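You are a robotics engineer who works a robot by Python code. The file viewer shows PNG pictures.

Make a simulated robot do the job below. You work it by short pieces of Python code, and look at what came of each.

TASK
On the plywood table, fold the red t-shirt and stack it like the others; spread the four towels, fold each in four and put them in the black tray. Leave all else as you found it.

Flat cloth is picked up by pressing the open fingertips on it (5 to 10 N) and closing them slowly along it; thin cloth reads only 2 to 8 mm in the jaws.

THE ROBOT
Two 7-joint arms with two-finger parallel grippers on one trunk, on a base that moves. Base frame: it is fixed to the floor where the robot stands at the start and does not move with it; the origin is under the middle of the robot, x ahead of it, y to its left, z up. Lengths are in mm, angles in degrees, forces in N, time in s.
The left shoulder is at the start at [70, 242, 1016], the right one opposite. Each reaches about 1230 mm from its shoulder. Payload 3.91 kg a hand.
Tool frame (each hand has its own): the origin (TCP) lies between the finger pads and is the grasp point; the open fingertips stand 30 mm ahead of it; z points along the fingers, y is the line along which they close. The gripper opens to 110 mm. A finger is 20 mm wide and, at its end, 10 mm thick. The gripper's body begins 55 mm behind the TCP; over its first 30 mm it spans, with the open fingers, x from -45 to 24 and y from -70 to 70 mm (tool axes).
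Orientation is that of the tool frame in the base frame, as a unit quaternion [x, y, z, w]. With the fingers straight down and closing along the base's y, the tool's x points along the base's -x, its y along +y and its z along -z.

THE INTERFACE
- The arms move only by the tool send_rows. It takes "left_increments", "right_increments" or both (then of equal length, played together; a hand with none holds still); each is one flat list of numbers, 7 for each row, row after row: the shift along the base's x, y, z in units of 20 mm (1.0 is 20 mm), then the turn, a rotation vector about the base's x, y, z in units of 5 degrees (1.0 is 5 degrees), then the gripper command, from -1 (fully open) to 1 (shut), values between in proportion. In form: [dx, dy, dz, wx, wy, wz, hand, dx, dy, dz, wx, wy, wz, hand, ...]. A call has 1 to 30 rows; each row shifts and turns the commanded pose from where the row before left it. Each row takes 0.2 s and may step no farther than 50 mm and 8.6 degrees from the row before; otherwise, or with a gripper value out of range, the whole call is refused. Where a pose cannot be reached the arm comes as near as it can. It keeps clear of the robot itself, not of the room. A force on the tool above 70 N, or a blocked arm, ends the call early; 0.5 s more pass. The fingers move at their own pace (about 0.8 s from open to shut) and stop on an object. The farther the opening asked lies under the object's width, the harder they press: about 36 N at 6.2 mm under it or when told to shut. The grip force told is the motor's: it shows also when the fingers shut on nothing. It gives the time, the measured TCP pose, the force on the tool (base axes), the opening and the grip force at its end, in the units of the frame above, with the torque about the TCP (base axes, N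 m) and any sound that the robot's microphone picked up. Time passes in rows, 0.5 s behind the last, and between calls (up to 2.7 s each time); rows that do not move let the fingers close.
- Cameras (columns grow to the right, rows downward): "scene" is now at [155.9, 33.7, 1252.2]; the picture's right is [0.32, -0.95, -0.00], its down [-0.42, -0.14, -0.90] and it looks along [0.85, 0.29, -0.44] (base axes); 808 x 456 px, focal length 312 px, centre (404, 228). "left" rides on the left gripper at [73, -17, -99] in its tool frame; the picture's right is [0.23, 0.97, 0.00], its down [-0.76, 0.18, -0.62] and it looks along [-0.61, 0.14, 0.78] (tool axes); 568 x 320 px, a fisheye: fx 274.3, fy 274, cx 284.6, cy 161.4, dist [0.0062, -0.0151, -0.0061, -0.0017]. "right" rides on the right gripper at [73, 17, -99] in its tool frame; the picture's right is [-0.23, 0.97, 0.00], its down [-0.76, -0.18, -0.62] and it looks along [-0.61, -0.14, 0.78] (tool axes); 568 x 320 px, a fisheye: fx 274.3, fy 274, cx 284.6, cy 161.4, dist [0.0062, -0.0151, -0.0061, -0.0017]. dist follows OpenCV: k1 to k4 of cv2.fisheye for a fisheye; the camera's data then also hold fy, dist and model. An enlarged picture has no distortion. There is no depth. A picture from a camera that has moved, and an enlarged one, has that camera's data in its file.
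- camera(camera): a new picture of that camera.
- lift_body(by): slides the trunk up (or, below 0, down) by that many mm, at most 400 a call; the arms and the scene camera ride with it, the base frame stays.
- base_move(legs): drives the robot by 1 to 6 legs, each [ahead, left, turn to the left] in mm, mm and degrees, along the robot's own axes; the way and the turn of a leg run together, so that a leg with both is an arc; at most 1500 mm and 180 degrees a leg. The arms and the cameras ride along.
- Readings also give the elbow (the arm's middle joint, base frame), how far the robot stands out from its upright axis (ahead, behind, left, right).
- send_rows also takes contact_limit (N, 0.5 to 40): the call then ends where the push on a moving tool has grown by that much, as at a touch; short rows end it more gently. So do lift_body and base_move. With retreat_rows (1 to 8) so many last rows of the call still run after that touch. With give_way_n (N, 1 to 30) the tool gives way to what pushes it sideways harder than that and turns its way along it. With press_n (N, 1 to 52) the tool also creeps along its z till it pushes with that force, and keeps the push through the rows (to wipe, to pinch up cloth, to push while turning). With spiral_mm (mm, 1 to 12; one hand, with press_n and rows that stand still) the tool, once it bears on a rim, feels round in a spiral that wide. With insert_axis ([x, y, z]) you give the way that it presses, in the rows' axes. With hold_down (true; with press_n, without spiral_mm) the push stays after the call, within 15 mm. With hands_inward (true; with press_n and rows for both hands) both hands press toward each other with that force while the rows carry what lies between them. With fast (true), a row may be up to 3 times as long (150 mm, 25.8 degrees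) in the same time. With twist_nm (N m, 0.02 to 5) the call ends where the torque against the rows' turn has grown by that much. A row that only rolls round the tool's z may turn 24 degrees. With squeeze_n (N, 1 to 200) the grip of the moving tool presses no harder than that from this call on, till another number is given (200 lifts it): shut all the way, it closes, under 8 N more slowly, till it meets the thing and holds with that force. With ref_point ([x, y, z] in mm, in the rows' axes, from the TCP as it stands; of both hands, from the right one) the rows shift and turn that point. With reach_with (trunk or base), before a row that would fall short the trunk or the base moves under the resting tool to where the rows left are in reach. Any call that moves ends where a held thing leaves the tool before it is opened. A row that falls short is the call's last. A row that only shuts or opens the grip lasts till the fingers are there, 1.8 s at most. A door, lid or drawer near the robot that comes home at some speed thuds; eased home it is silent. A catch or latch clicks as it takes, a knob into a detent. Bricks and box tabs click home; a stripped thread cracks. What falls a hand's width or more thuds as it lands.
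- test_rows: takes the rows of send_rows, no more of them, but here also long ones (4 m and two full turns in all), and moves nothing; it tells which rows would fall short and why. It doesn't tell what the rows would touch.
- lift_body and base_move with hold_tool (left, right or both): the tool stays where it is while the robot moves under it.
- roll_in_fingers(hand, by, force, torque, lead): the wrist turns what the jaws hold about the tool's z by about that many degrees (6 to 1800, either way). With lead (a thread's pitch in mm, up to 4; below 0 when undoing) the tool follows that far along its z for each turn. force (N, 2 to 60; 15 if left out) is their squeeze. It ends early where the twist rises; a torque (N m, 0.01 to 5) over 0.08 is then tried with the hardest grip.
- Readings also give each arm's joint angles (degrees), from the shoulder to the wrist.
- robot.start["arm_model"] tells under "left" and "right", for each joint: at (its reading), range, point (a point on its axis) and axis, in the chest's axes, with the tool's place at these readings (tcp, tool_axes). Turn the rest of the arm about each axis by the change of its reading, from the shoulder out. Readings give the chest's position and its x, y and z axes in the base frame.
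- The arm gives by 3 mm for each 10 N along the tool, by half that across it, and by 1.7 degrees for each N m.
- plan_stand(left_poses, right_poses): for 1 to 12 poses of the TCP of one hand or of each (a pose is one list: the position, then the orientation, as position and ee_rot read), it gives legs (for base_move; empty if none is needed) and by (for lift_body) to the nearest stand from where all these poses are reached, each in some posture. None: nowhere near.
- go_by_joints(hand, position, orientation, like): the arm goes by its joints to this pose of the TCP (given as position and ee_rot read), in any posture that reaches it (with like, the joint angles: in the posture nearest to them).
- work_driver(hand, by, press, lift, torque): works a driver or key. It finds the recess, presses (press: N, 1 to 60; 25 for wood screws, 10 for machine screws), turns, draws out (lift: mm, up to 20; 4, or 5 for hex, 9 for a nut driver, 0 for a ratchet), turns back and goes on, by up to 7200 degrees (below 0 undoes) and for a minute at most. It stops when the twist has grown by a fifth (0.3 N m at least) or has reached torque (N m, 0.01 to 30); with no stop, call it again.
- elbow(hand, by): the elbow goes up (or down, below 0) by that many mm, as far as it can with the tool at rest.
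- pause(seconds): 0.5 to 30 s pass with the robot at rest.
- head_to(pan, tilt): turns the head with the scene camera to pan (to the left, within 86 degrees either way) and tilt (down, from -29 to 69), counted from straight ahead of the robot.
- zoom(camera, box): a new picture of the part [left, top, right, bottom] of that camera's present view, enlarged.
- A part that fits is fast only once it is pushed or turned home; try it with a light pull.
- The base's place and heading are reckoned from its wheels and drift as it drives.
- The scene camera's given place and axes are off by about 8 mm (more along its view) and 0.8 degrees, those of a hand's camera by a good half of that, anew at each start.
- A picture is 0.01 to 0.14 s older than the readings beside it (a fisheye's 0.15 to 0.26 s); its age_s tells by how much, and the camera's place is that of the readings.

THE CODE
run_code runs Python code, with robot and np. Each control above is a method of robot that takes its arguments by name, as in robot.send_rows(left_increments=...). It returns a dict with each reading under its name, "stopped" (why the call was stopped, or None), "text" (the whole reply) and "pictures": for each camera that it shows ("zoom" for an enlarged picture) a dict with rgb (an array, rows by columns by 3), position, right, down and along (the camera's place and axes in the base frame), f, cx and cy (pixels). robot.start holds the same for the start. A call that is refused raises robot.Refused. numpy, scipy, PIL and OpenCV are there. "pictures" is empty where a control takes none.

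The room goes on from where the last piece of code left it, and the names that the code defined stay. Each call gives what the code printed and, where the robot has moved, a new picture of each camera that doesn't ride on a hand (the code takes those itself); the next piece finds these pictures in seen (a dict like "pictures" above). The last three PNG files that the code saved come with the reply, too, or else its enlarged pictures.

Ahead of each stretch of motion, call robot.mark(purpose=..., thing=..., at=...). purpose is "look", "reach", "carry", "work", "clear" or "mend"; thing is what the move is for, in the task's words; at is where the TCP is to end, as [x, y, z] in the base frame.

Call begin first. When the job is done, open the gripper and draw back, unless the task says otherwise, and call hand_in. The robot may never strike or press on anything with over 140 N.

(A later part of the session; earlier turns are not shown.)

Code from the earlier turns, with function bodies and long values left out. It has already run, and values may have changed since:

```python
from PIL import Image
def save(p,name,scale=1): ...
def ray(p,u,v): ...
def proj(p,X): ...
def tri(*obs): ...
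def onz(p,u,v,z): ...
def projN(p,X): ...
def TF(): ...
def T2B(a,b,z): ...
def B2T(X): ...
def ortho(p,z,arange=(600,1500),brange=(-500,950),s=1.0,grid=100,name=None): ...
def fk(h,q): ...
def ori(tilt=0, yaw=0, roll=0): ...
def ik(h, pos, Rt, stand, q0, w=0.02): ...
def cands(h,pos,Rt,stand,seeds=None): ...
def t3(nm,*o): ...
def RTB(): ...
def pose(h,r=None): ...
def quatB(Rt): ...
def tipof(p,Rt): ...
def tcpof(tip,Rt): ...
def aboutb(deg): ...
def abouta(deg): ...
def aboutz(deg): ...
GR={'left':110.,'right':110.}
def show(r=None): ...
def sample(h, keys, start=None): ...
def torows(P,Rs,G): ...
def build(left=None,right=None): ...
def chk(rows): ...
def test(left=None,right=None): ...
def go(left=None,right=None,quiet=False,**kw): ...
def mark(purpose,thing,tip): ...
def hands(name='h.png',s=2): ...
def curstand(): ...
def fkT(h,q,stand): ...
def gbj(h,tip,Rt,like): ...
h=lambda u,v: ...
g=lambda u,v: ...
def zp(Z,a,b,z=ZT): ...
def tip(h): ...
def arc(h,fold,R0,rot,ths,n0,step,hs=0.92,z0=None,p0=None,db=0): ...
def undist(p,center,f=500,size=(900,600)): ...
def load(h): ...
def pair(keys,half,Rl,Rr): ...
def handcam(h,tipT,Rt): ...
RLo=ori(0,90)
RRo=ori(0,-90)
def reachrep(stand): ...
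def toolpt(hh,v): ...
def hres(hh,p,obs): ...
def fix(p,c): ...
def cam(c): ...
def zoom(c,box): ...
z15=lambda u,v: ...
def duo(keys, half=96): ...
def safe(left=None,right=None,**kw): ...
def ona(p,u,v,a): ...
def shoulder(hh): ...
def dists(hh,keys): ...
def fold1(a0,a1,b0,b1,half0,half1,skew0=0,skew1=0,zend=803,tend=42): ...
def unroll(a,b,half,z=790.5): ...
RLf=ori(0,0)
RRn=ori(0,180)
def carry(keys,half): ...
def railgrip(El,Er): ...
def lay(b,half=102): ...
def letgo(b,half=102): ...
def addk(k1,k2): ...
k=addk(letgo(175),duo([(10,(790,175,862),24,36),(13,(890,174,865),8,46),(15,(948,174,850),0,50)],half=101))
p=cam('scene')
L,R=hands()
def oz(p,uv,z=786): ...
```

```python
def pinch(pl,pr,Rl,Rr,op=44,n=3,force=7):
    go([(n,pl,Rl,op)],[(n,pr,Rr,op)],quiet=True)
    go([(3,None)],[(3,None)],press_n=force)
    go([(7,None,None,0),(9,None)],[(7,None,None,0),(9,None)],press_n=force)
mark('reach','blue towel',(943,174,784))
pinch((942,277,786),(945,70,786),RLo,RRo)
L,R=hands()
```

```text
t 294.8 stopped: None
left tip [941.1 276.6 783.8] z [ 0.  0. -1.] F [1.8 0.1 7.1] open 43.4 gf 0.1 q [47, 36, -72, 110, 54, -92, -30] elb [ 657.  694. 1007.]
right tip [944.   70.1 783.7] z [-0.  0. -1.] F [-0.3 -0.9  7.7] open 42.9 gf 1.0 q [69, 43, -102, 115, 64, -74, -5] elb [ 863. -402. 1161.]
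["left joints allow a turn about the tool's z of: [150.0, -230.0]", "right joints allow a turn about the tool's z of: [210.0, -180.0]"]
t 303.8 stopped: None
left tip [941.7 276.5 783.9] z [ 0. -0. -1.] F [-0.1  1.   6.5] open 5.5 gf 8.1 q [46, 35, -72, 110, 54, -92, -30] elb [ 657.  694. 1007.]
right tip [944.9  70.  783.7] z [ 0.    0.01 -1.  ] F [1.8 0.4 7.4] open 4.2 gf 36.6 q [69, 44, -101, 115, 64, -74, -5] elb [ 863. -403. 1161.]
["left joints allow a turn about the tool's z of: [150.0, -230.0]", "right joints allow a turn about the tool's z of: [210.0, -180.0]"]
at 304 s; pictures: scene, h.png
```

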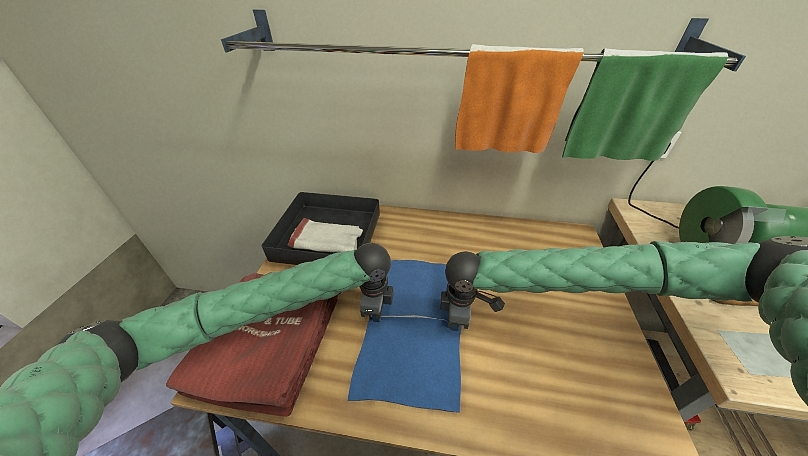

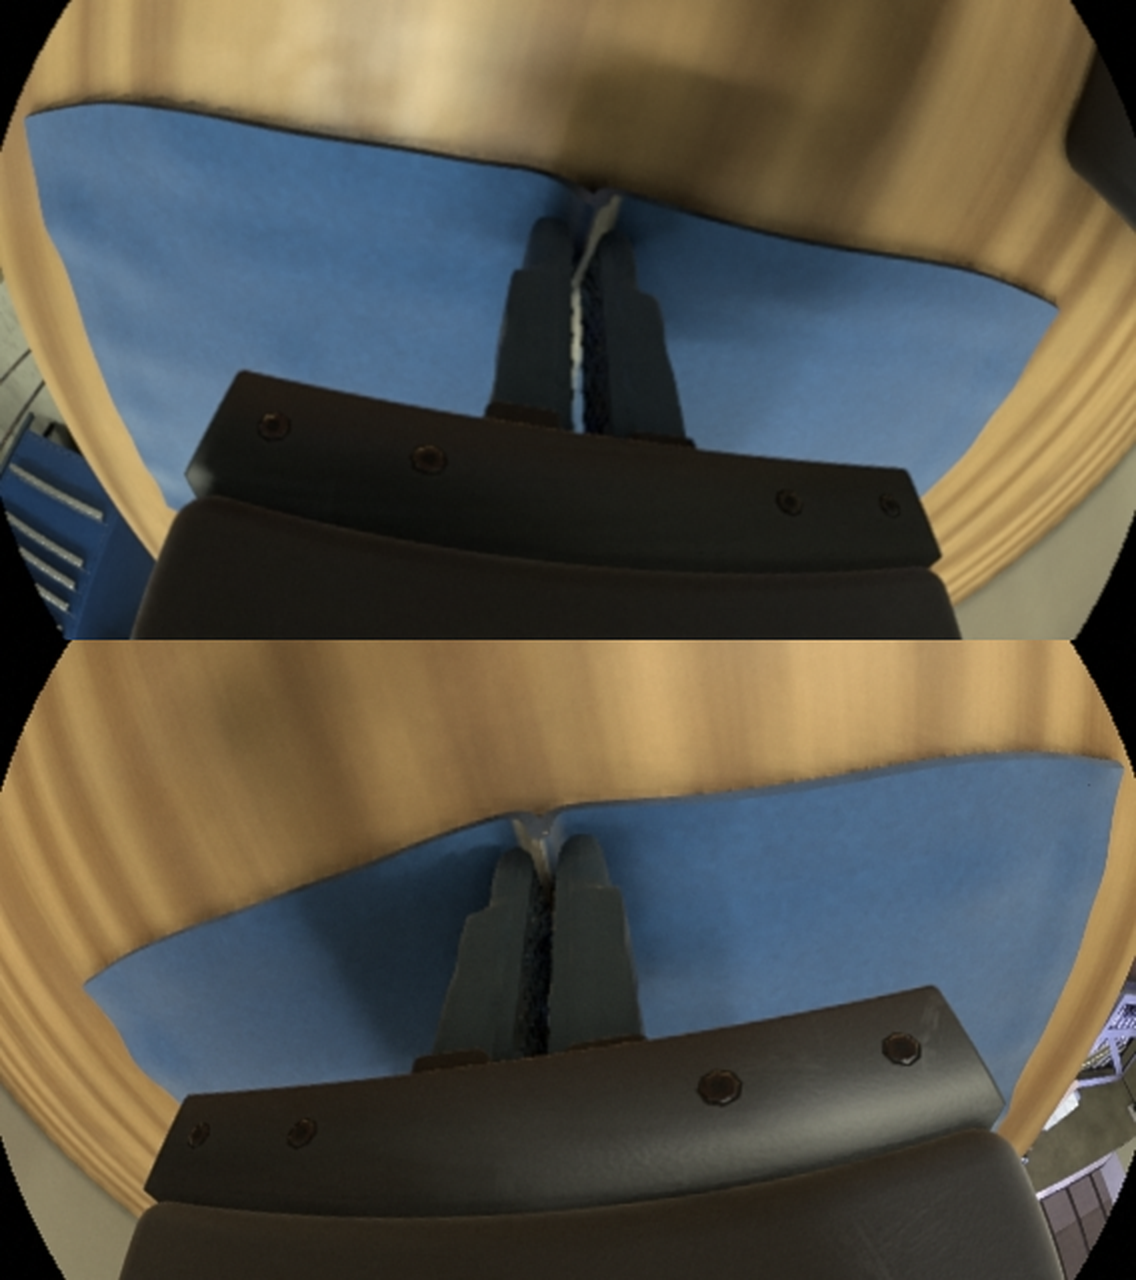

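```python
k=duo([(1,(943,173.5,788),0),(4,(955,173.5,865),2),(8,(990,173.5,975),8),(11,(1015,173.5,1022),12)],half=103.5)
mark('work','blue towel',(1015,174,1022))
safe(*k)
L,R=hands();z=zoom('scene',[330,170,510,330]); save(z,'z.png')
```

```text
t 306.6 stopped: None
left tip [1014.4  277.1 1019.4] z [ 0.2  -0.   -0.98] F [-0.1 -0.5 -0.1] open 5.2 gf 7.2 q [60, 34, -63, 117, 60, -102, -28] elb [ 726.  697. 1099.]
right tip [1015.    69.9 1019.3] z [ 0.21 -0.   -0.98] F [ 0.1  0.7 -0.5] open 4.2 gf 36.1 q [84, 46, -92, 123, 71, -86, -4] elb [ 875. -422. 1276.]
["left joints allow a turn about the tool's z of: [150.0, -210.0]", "right joints allow a turn about the tool's z of: [180.0, -170.0]"]
at 308 s; pictures: scene, h.png, z.png
```

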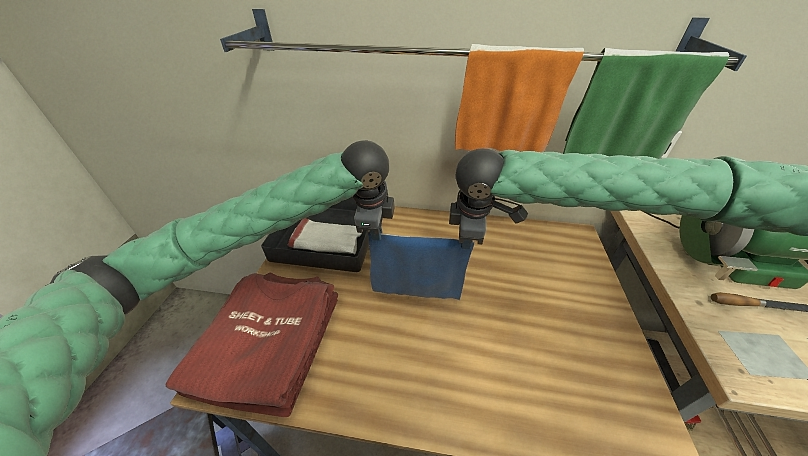

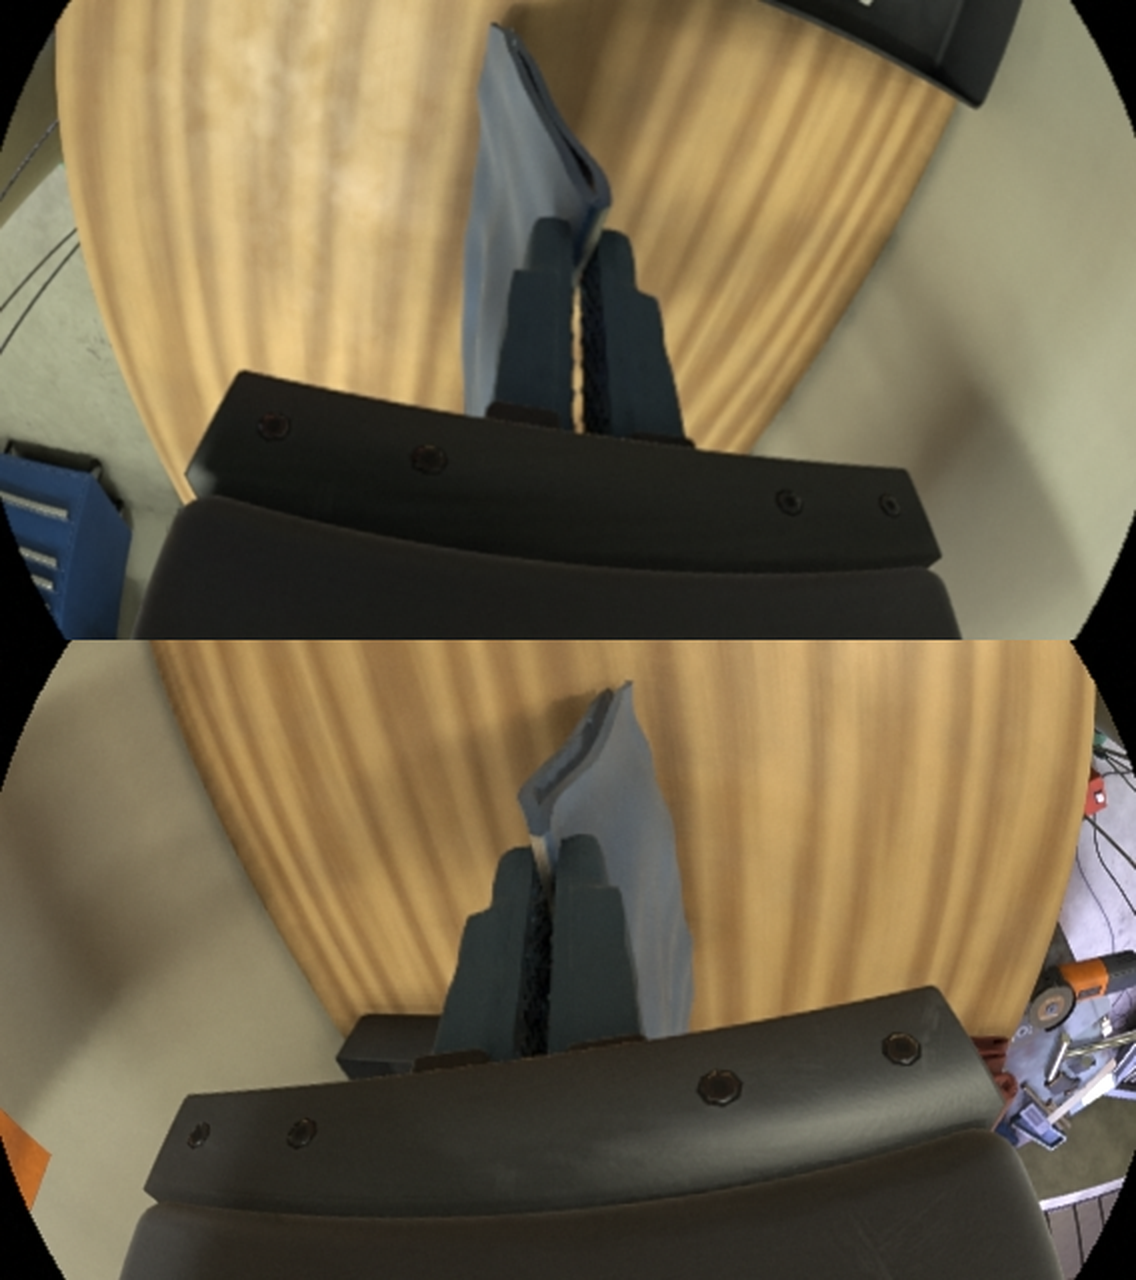

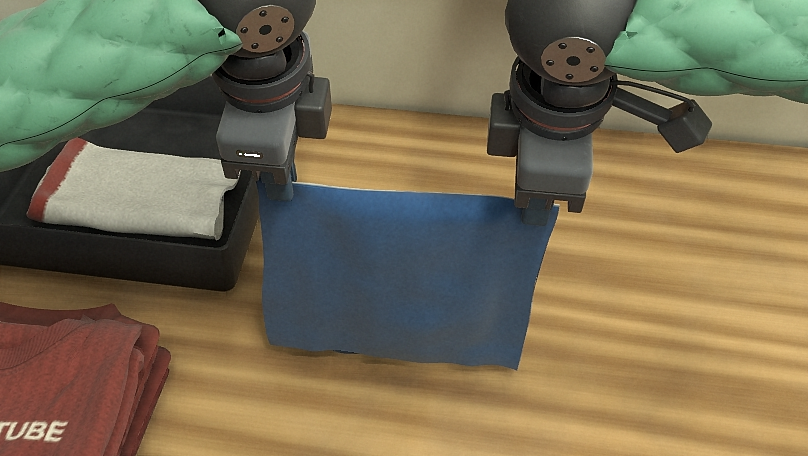

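```python
t3('L',(z,269,344),(L,*h(493,24)))
t3('R',(z,518,369),(R,*g(630,682)))
def layhalf(b,half,a0=1015):
    d=a0-1015
    return duo([(2,(1000+d,b,1000),14),(4,(962+d,b,980),17),(7,(890+d,b,937),23),(10,(825+d,b,878),30),(13,(783+d,b,822),37),(15,(770+d,b,799),40)],half=half)
mark('work','blue towel',(770,174,799))
safe(*layhalf(173.5,103.5))
p=cam('scene');ortho(p,790,(650,1100),(-50,400),2,50,'o.png');L,R=hands()
```

```text
L [1004.  301.  814.] [1.2, 1.2]
R [1014.   58.  810.] [1.3, 1.3]
t 312.4 stopped: None
left tip [770.2 276.9 798.7] z [ 0.64  0.   -0.77] F [0.  0.  0.2] open 5.2 gf 7.0 q [32, 48, -86, 138, -5, -85, -9] elb [513. 764. 985.]
right tip [769.7  69.8 799.2] z [ 0.64 -0.   -0.77] F [0.5 1.5 0.3] open 4.2 gf 36.2 q [60, 38, -119, 139, 4, -102, 30] elb [ 849. -365. 1077.]
["left joints allow a turn about the tool's z of: [210.0, -240.0]", "right joints allow a turn about the tool's z of: [230.0, -230.0]"]
at 314 s; pictures: scene, o.png, h.png
```

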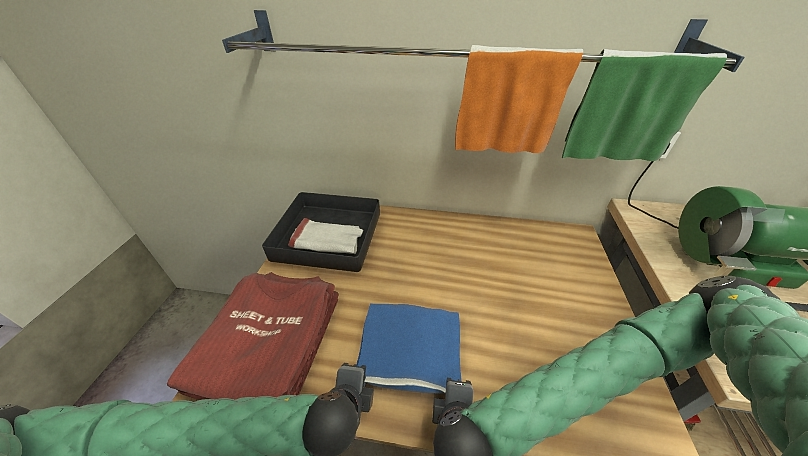

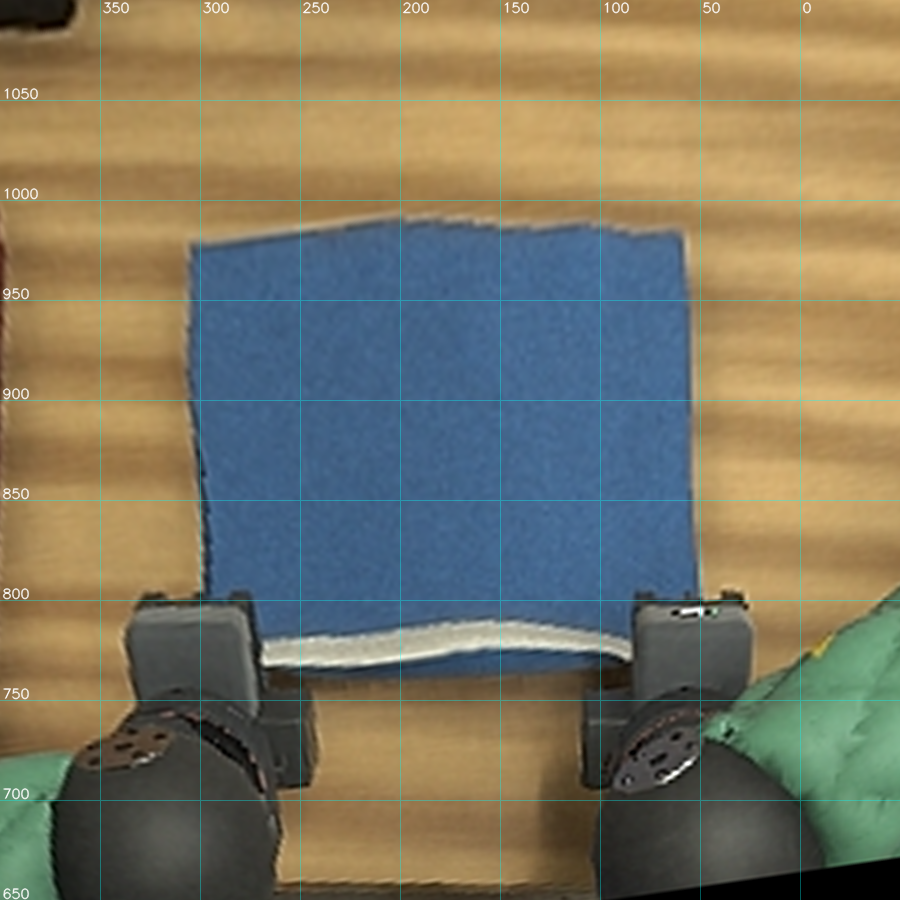

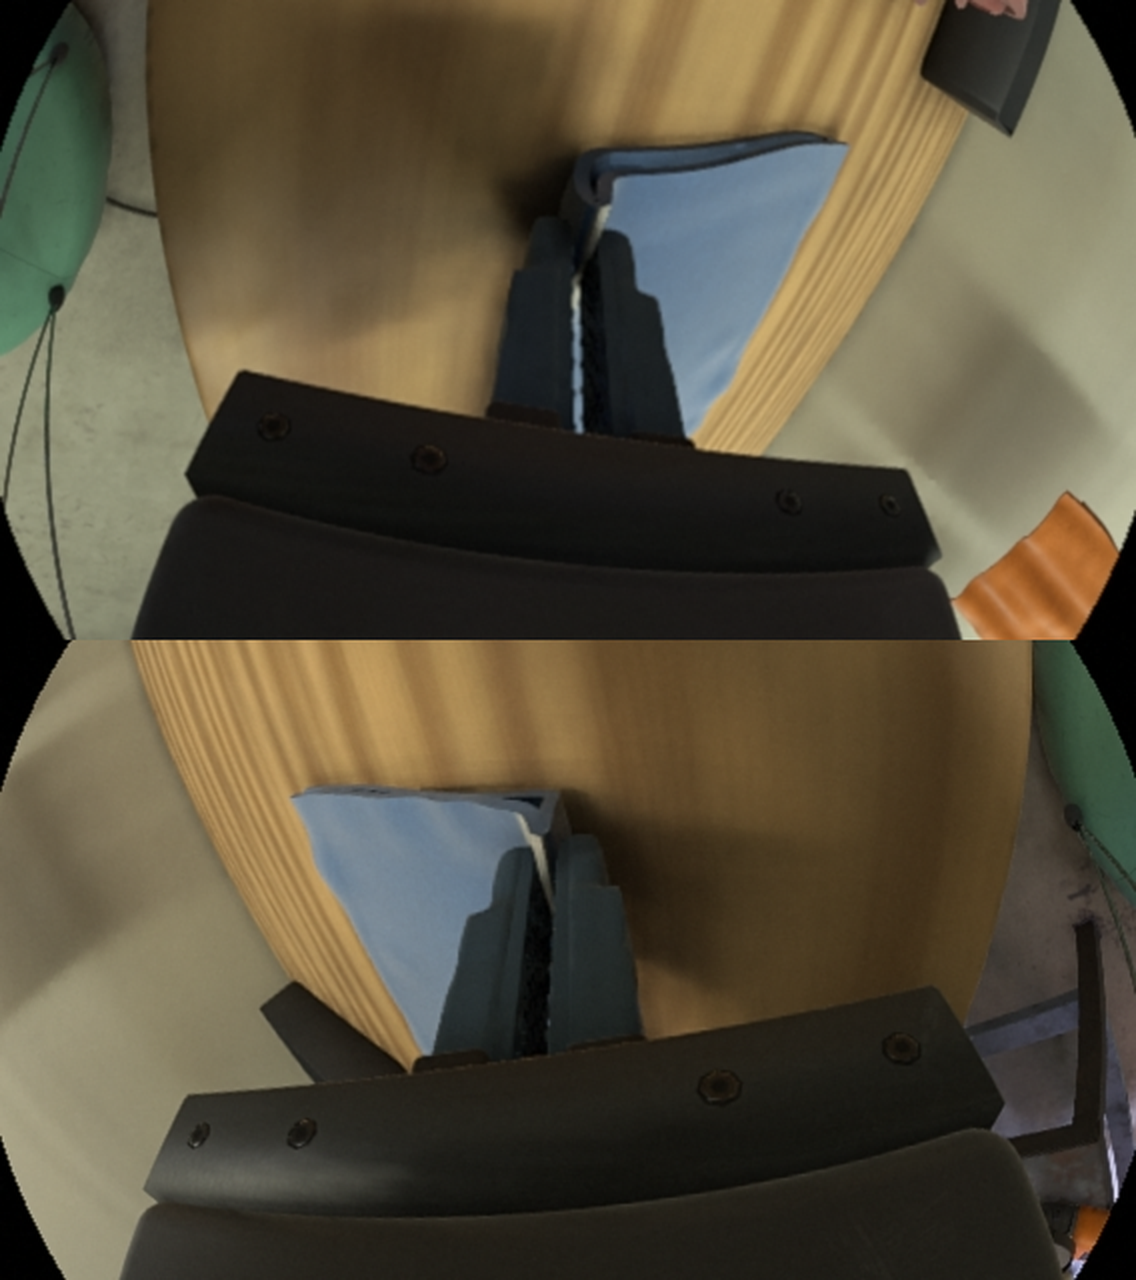

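```python
zl=zoom('left',[375,50,435,100]);zr=zoom('right',[135,55,195,105])
a=np.asarray(zl['rgb']).astype(float);b=np.asarray(zr['rgb']).astype(float);n=min(len(a),len(b))
Image.fromarray((255*(np.hstack([a[:n],b[:n]])/255)**0.8).astype(np.uint8)).save('zz.png')
z=zoom('scene',[350,285,480,345]); save(z,'z.png')
```

```text
at 314 s; pictures: zz.png, z.png
```

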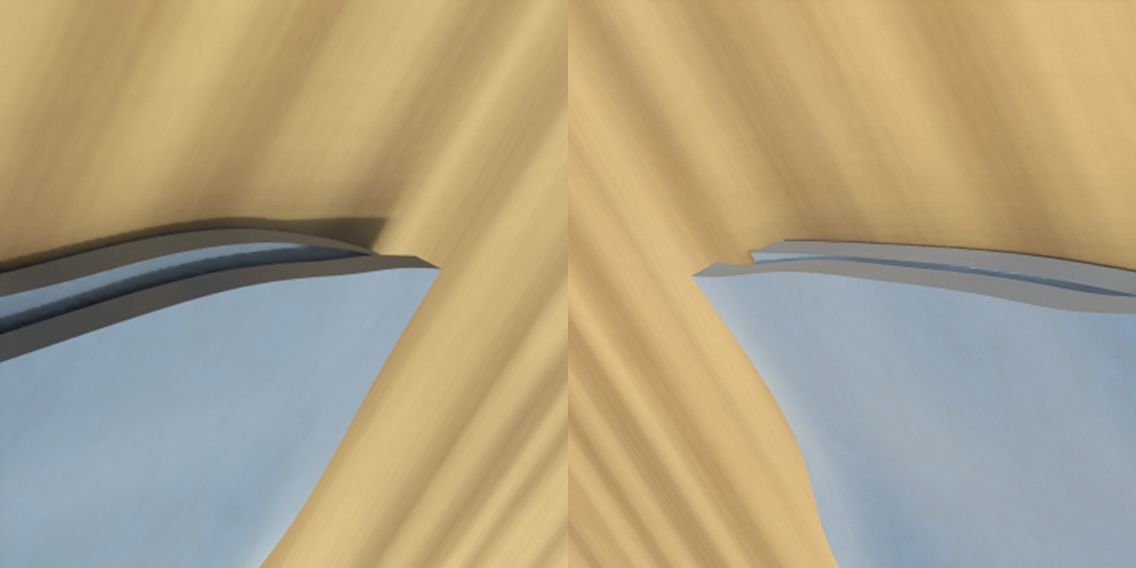

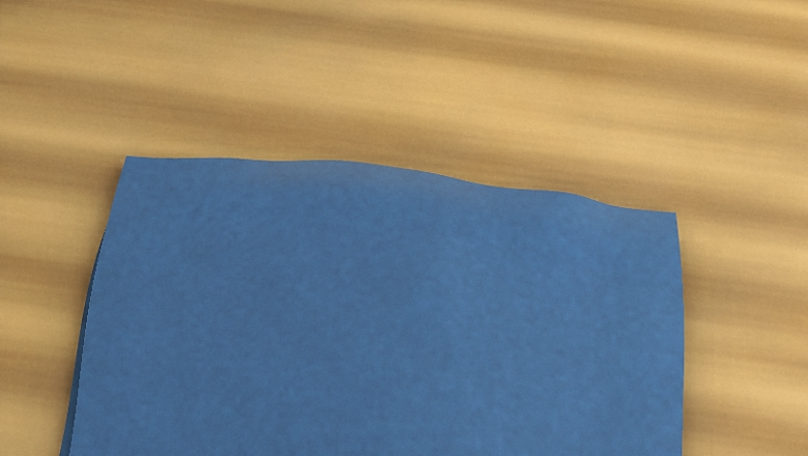

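```python
print(np.abs(aboutz(90)@RLf-RLo).max(),np.abs(aboutz(90)@RRn-RRo).max())
def tocentre(b,c,half=103.5,hf=84,yaw=2):
    k1=duo([(2,(770,b,799),40,16),(4,(750,b,808),40,24),(6,(750,b,835),35,32)],half=half)
    k2=pair([(10,(800,b,862),60,aboutb(22))],96,RLf,RRn)
    k3=pair([(14,(848,c[1],862),28,aboutb(8))],88,RLf,RRn)
    k4=pair([(18,(c[0],c[1],845),yaw,np.eye(3))],hf,RLf,RRn)
    o=lambda k,op:([x+(op,) for x in k[0]],[x+(op,) for x in k[1]])
    return addk(addk(k1,o(k2,44)),addk(o(k3,54),o(k4,56)))
k=tocentre(173.5,(868,177))
print(dists('left',k[0]),dists('right',k[1]))
mark('reach','blue towel',(868,177,845))
safe(*k)
p=cam('scene');ortho(p,790,(650,1100),(-50,400),2,50,'o.png');L,R=hands()
```

```text
0.0 5.66553889764798e-16
[449. 449. 448. 440. 429. 419. 409. 412. 430. 459. 488. 517. 547. 577. 603. 620. 638. 655. 669.] [442. 443. 443. 436. 427. 415. 404. 399. 398. 399. 404. 416. 432. 449. 465. 479. 494. 508. 523.]
left 18 rows, max step 35.2 max turn 8.7
right 18 rows, max step 15.0 max turn 8.7
Traceback (most recent call last):
  File "code107", line 12, in <module>
    safe(*k)
    ~~~~^^^^
  File "code63", line 7, in safe
    return go(left,right,**kw)
  File "code14", line 55, in go
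    assert np.linalg.norm(v[:,:3],axis=1).max()*20<=50 and np.linalg.norm(v[:,3:6],axis=1).max()*5<=8.6,(h,chk(rows))
           ^^^^^^^^^^^^^^^^^^^^^^^^^^^^^^^^^^^^^^^^^^^^^^^^^^^^^^^^^^^^^^^^^^^^^^^^^^^^^^^^^^^^^^^^^^^^
AssertionError: ('left', None)
at 314 s; pictures: scene
```

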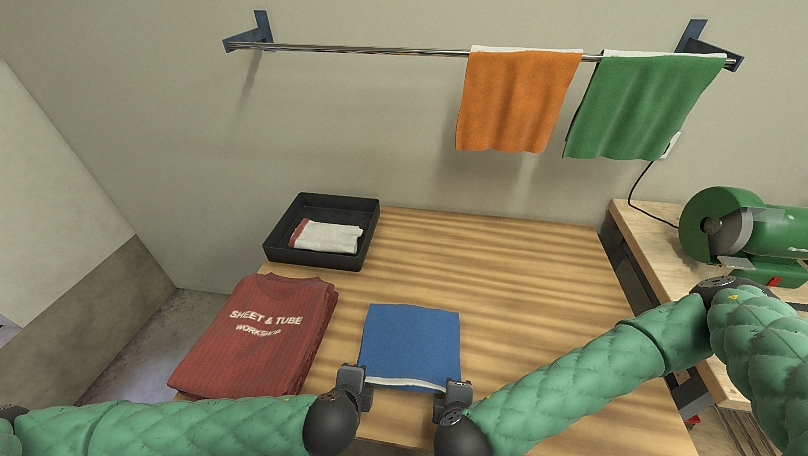

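```python
def tocentre(b,c,half=103.5,hf=84,yaw=2):
    k1=duo([(2,(770,b,799),40,16),(4,(752,b,808),38,24),(6,(754,b,835),30,32)],half=half)
    k2=pair([(10,(808,b,860),62,aboutb(15))],96,RLf,RRn)
    k3=pair([(14,(850,c[1],860),31,aboutb(5))],88,RLf,RRn)
    k4=pair([(18,(c[0],c[1],845),yaw,np.eye(3))],hf,RLf,RRn)
    o=lambda k,op:([x+(op,) for x in k[0]],[x+(op,) for x in k[1]])
    return addk(addk(k1,o(k2,44)),addk(o(k3,54),o(k4,56)))
k=tocentre(173.5,(868,177))
print(dists('left',k[0]),dists('right',k[1]))
mark('reach','blue towel',(868,177,845))
safe(*k)
p=cam('scene');ortho(p,790,(650,1100),(-50,400),2,50,'o.png');L,R=hands()
```

```text
[449. 449. 448. 441. 430. 422. 415. 422. 445. 478. 511. 537. 564. 590. 612. 627. 643. 657. 669.] [442. 443. 443. 436. 426. 415. 406. 405. 408. 413. 422. 434. 447. 461. 473. 485. 497. 510. 523.]
t 318.2 stopped: None
left tip [951.5 178.9 844.3] z [-0.   -0.01 -1.  ] F [ 0.3 -0.2  0.3] open 54.3 gf 0.1 q [64, 28, -88, 110, 65, -88, -104] elb [ 768.  647. 1101.]
right tip [783.9 174.2 844.1] z [-0.  0. -1.] F [ 0.1  0.2 -0.2] open 54.1 gf 0.1 q [47, 32, -80, 129, 53, -101, 96] elb [ 818. -320.  997.]
["left joints allow a turn about the tool's z of: [70.0, -300.0]", "right joints allow a turn about the tool's z of: [90.0, -300.0]"]
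at 318 s; pictures: scene, o.png, h.png
```

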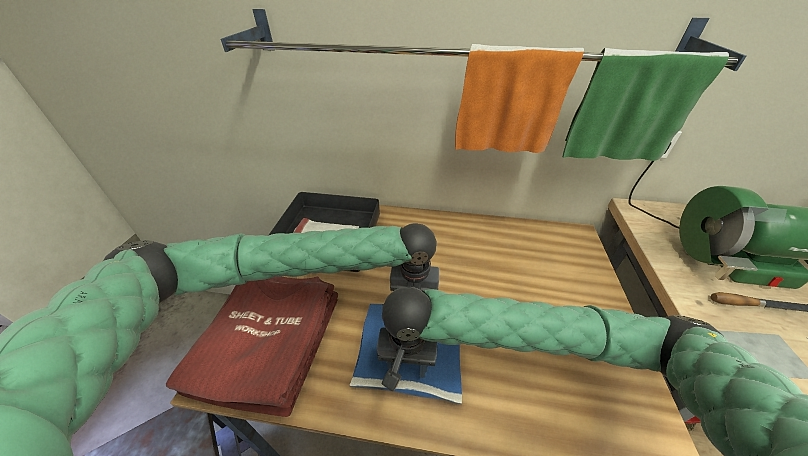

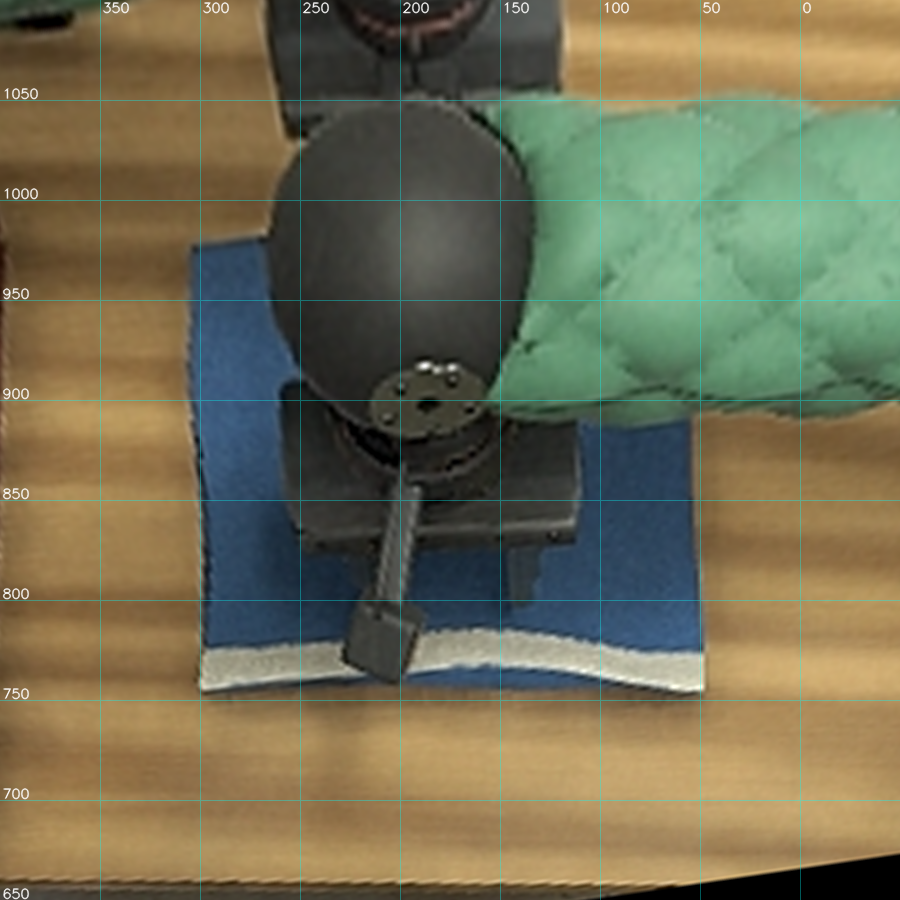

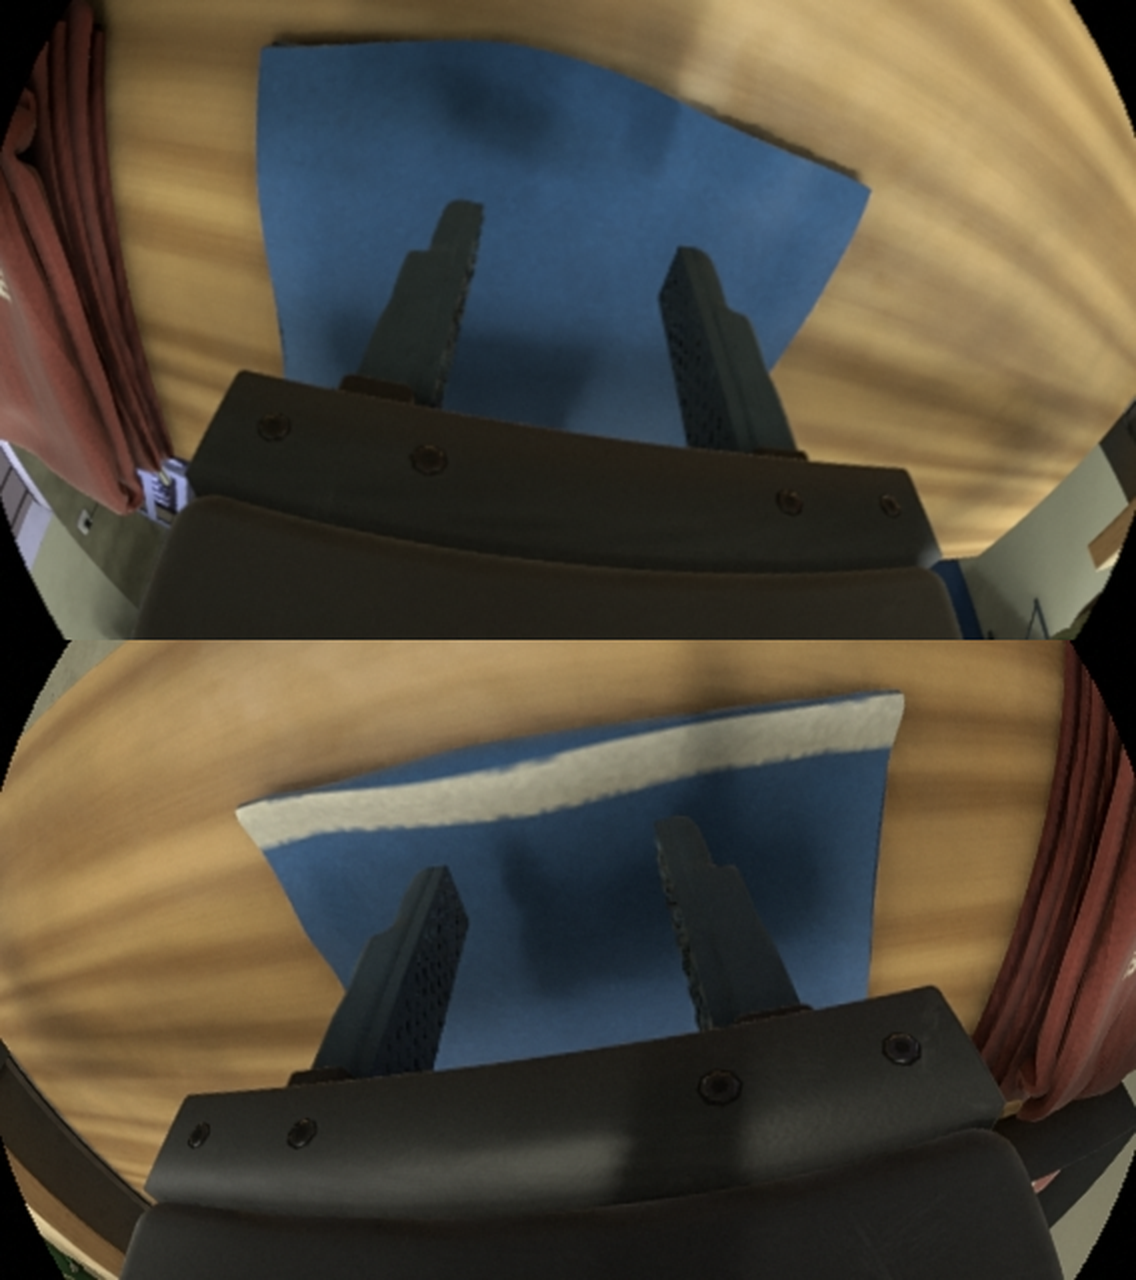

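```python
for zz in (790,796):
    fl,fr,nl,nr=oz(L,h(262,47),zz),oz(L,h(871,189),zz),oz(R,g(904,695),zz),oz(R,g(236,811),zz)
    print(zz,fl,fr,nl,nr,(fl+fr)/2,(nl+nr)/2,'far mid',oz(L,h(580,60),zz),'near mid',oz(R,g(540,737),zz))
```

```text
790 [975.6 302.2] [980.8  66.5] [756.8 308.3] [754.5  47.3] [978.2  184.35] [755.65 177.8 ] far mid [990.3 190.2] near mid [759.  173.3]
796 [977.2 299. ] [982.2  71. ] [755.4 304.5] [753.2  52. ] [979.7 185. ] [754.3  178.25] far mid [991.5 190.6] near mid [757.5 173.9]
at 318 s; pictures: none, as the robot has not moved
```

```python
mark('reach','blue towel',(868,174,788))
pinch((951,177,791),(784,171.5,791),aboutz(2)@RLf,aboutz(2)@RRn,op=56,force=8)
L,R=hands()
```

```text
t 320.2 stopped: None
left tip [951.  177.5 787. ] z [ 0.01 -0.   -1.  ] F [-0.1  0.9  6.5] open 54.3 gf 0.0 q [61, 27, -90, 106, 61, -84, -106] elb [ 759.  639. 1076.]
right tip [783.7 172.1 789.9] z [-0.  0. -1.] F [1.1 1.2 5.5] open 54.1 gf 0.1 q [44, 33, -82, 126, 48, -97, 94] elb [ 799. -328.  980.]
["left joints allow a turn about the tool's z of: [70.0, -310.0]", "right joints allow a turn about the tool's z of: [100.0, -300.0]"]
t 322.2 stopped: stopped in row 4 (right hand): the held thing left the tool; the commanded pose is now the measured one
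left tip [950.8 176.8 788.1] z [-0.  0. -1.] F [-0.6  0.2  3.7] open 23.9 gf 0.7 q [61, 27, -90, 106, 61, -85, -106] elb [ 761.  638. 1076.]
right tip [783.8 171.4 788.3] z [ 0. -0. -1.] F [0.4 0.6 3.3] open 23.9 gf 0.3 q [44, 33, -82, 126, 48, -97, 94] elb [ 798. -328.  978.]
["left joints allow a turn about the tool's z of: [70.0, -310.0]", "right joints allow a turn about the tool's z of: [100.0, -300.0]", 'stopped in row 4 (right hand): the held thing left the tool; the commanded pose is now the measured one']
at 322 s; pictures: scene, h.png
```

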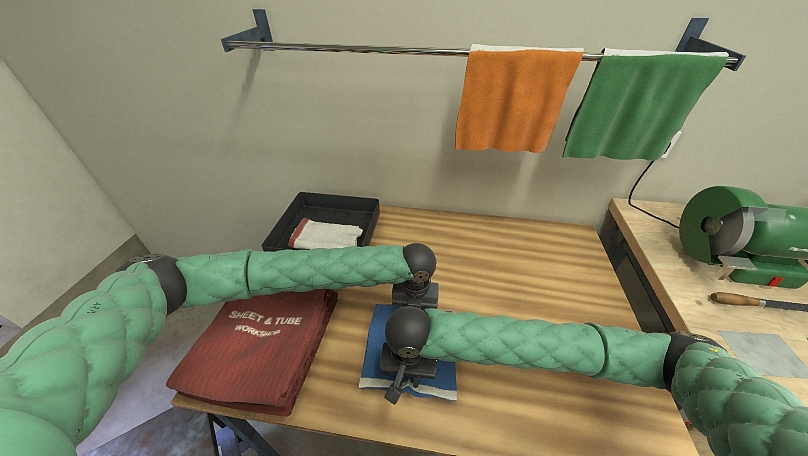

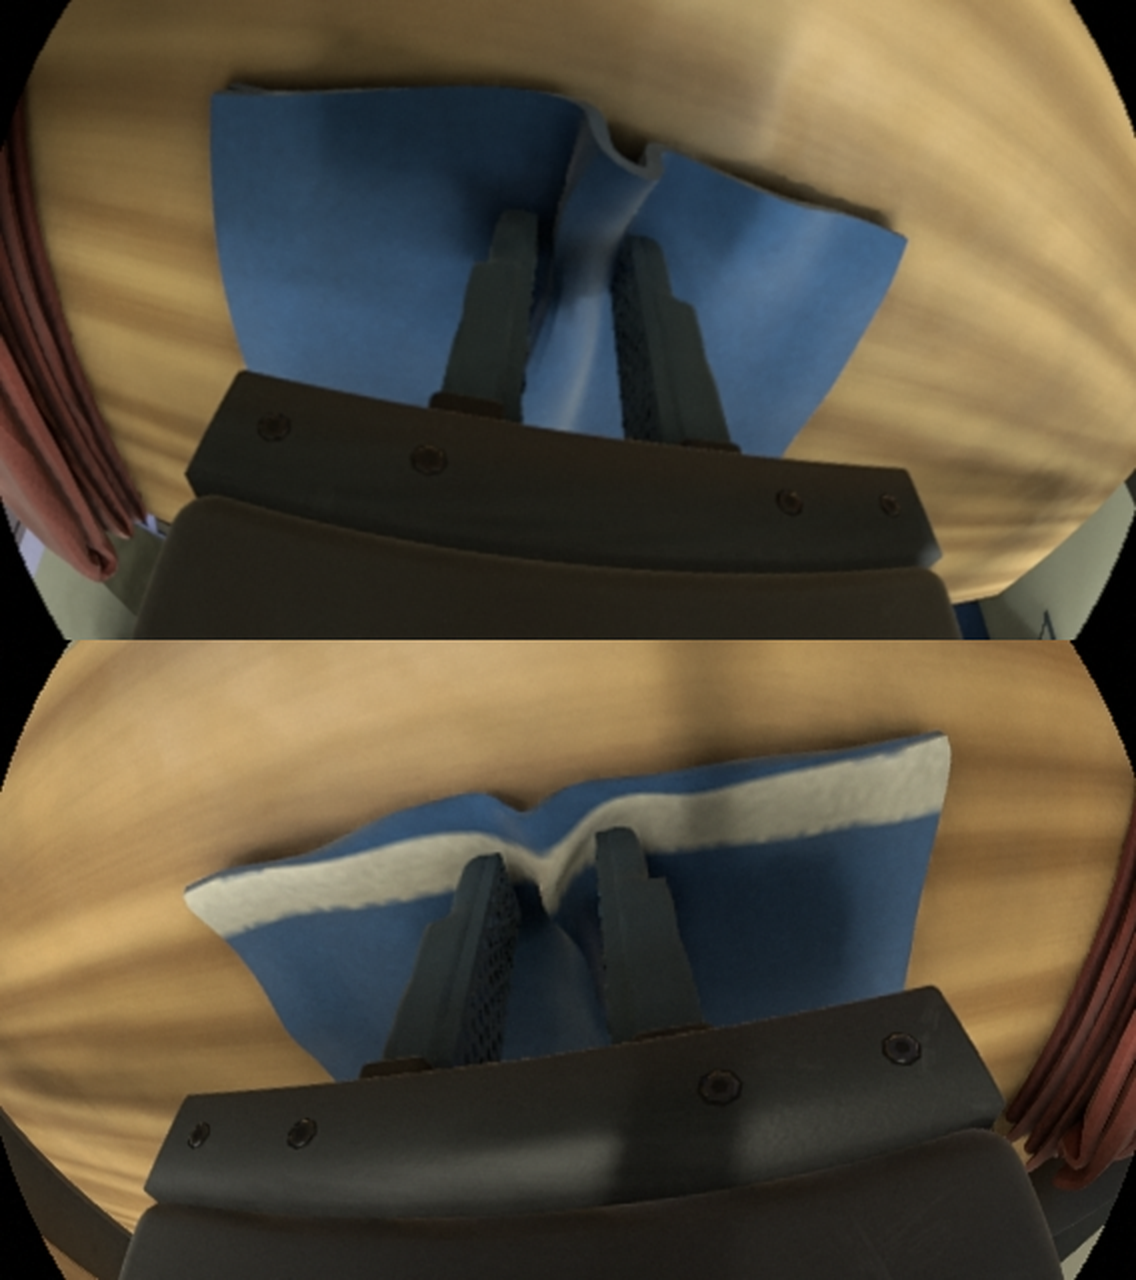

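```python
GR['left']=GR['right']=24
go([(1,None),(5,None,None,0),(7,None)],[(1,None),(5,None,None,0),(7,None)],press_n=8)
L,R=hands()
```

```text
t 329.4 stopped: None
left tip [950.3 176.5 787.8] z [ 0.  0. -1.] F [-2.9 -1.7  6.4] open 8.8 gf 35.7 q [61, 27, -90, 106, 61, -85, -106] elb [ 760.  638. 1076.]
right tip [784.8 171.7 787.3] z [ 0.01  0.01 -1.  ] F [3.3 0.9 7.9] open 7.5 gf 12.8 q [44, 33, -82, 126, 48, -96, 94] elb [ 796. -329.  978.]
["left joints allow a turn about the tool's z of: [70.0, -310.0]", "right joints allow a turn about the tool's z of: [100.0, -300.0]"]
at 329 s; pictures: scene, h.png
```

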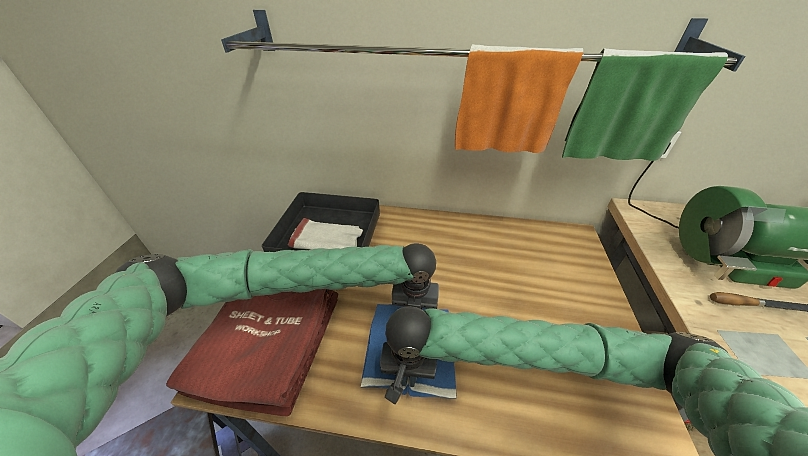

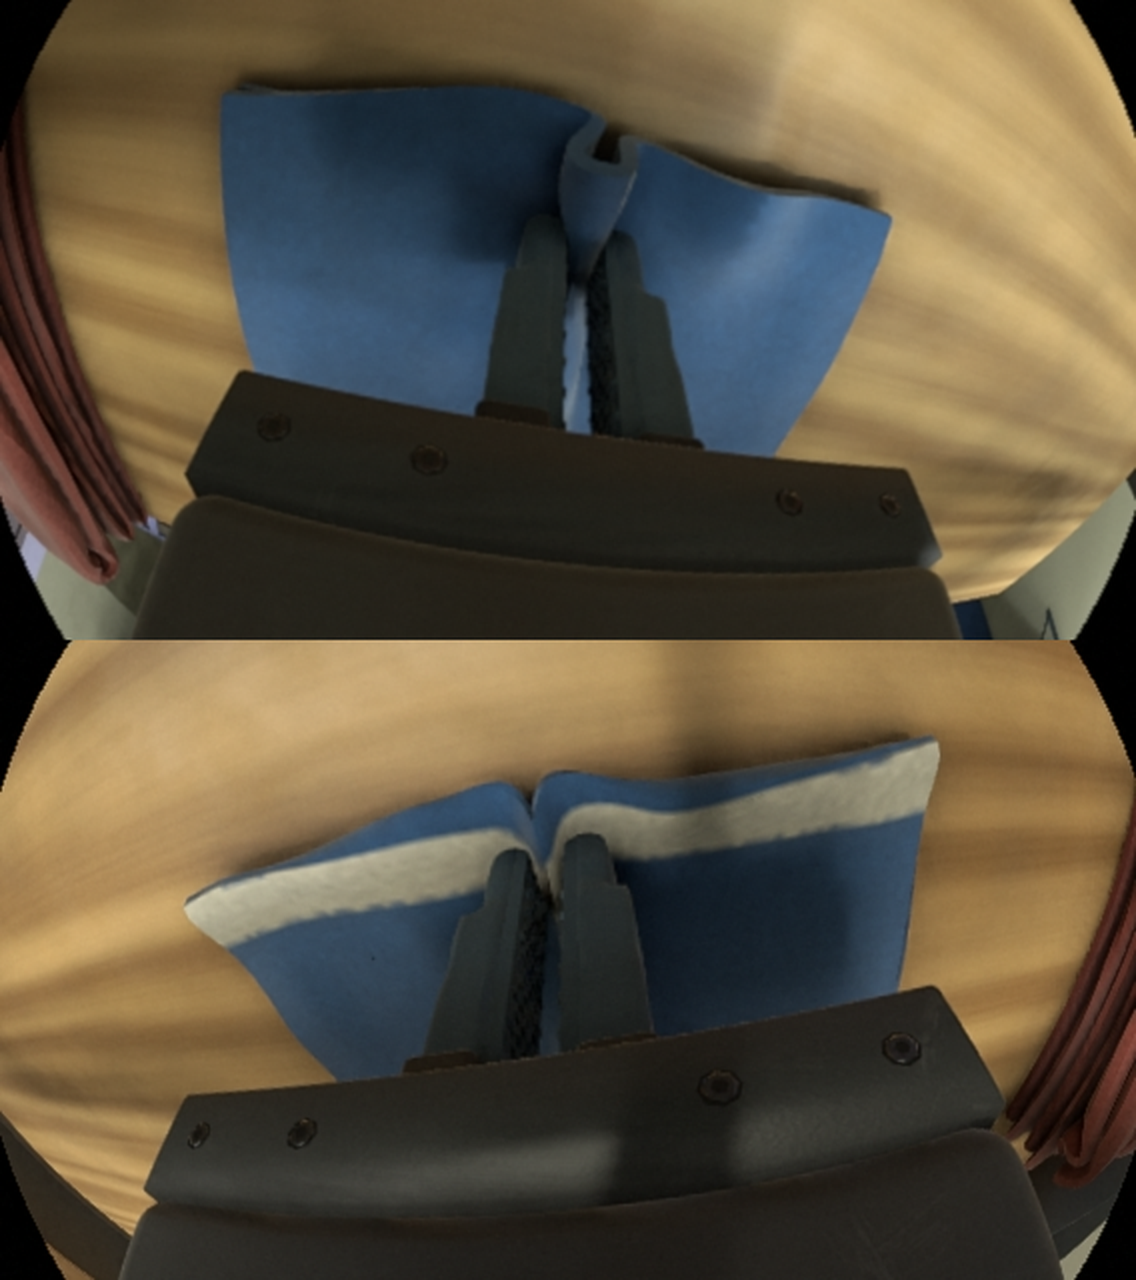

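```python
zz=793
print(oz(L,h(222,95),zz),oz(L,h(891,218),zz),oz(R,g(938,738),zz),oz(R,g(186,904),zz))
k=carry([(2,(867.5,174,800),1.7,0),(7,(872,176,935),2,0)],83)
mark('work','blue towel',(872,176,935))
safe(*k)
L,R=hands();z=zoom('scene',[330,270,490,410]); save(z,'z.png')
```

```text
[977.8 279.1] [987.1  97. ] [756.3 280.5] [763.2  56.5]
t 331.3 stopped: None
left tip [955.3 179.3 932.5] z [-0.  0. -1.] F [-1.1  0.4 -0.1] open 8.6 gf 35.8 q [69, 28, -84, 113, 71, -94, -103] elb [ 783.  651. 1139.]
right tip [788.4 173.2 932.5] z [-0. -0. -1.] F [ 1.5  0.2 -0.5] open 6.2 gf 7.8 q [55, 31, -77, 133, 63, -105, 101] elb [ 858. -309. 1045.]
["left joints allow a turn about the tool's z of: [70.0, -280.0]", "right joints allow a turn about the tool's z of: [70.0, -280.0]"]
at 333 s; pictures: scene, h.png, z.png
```

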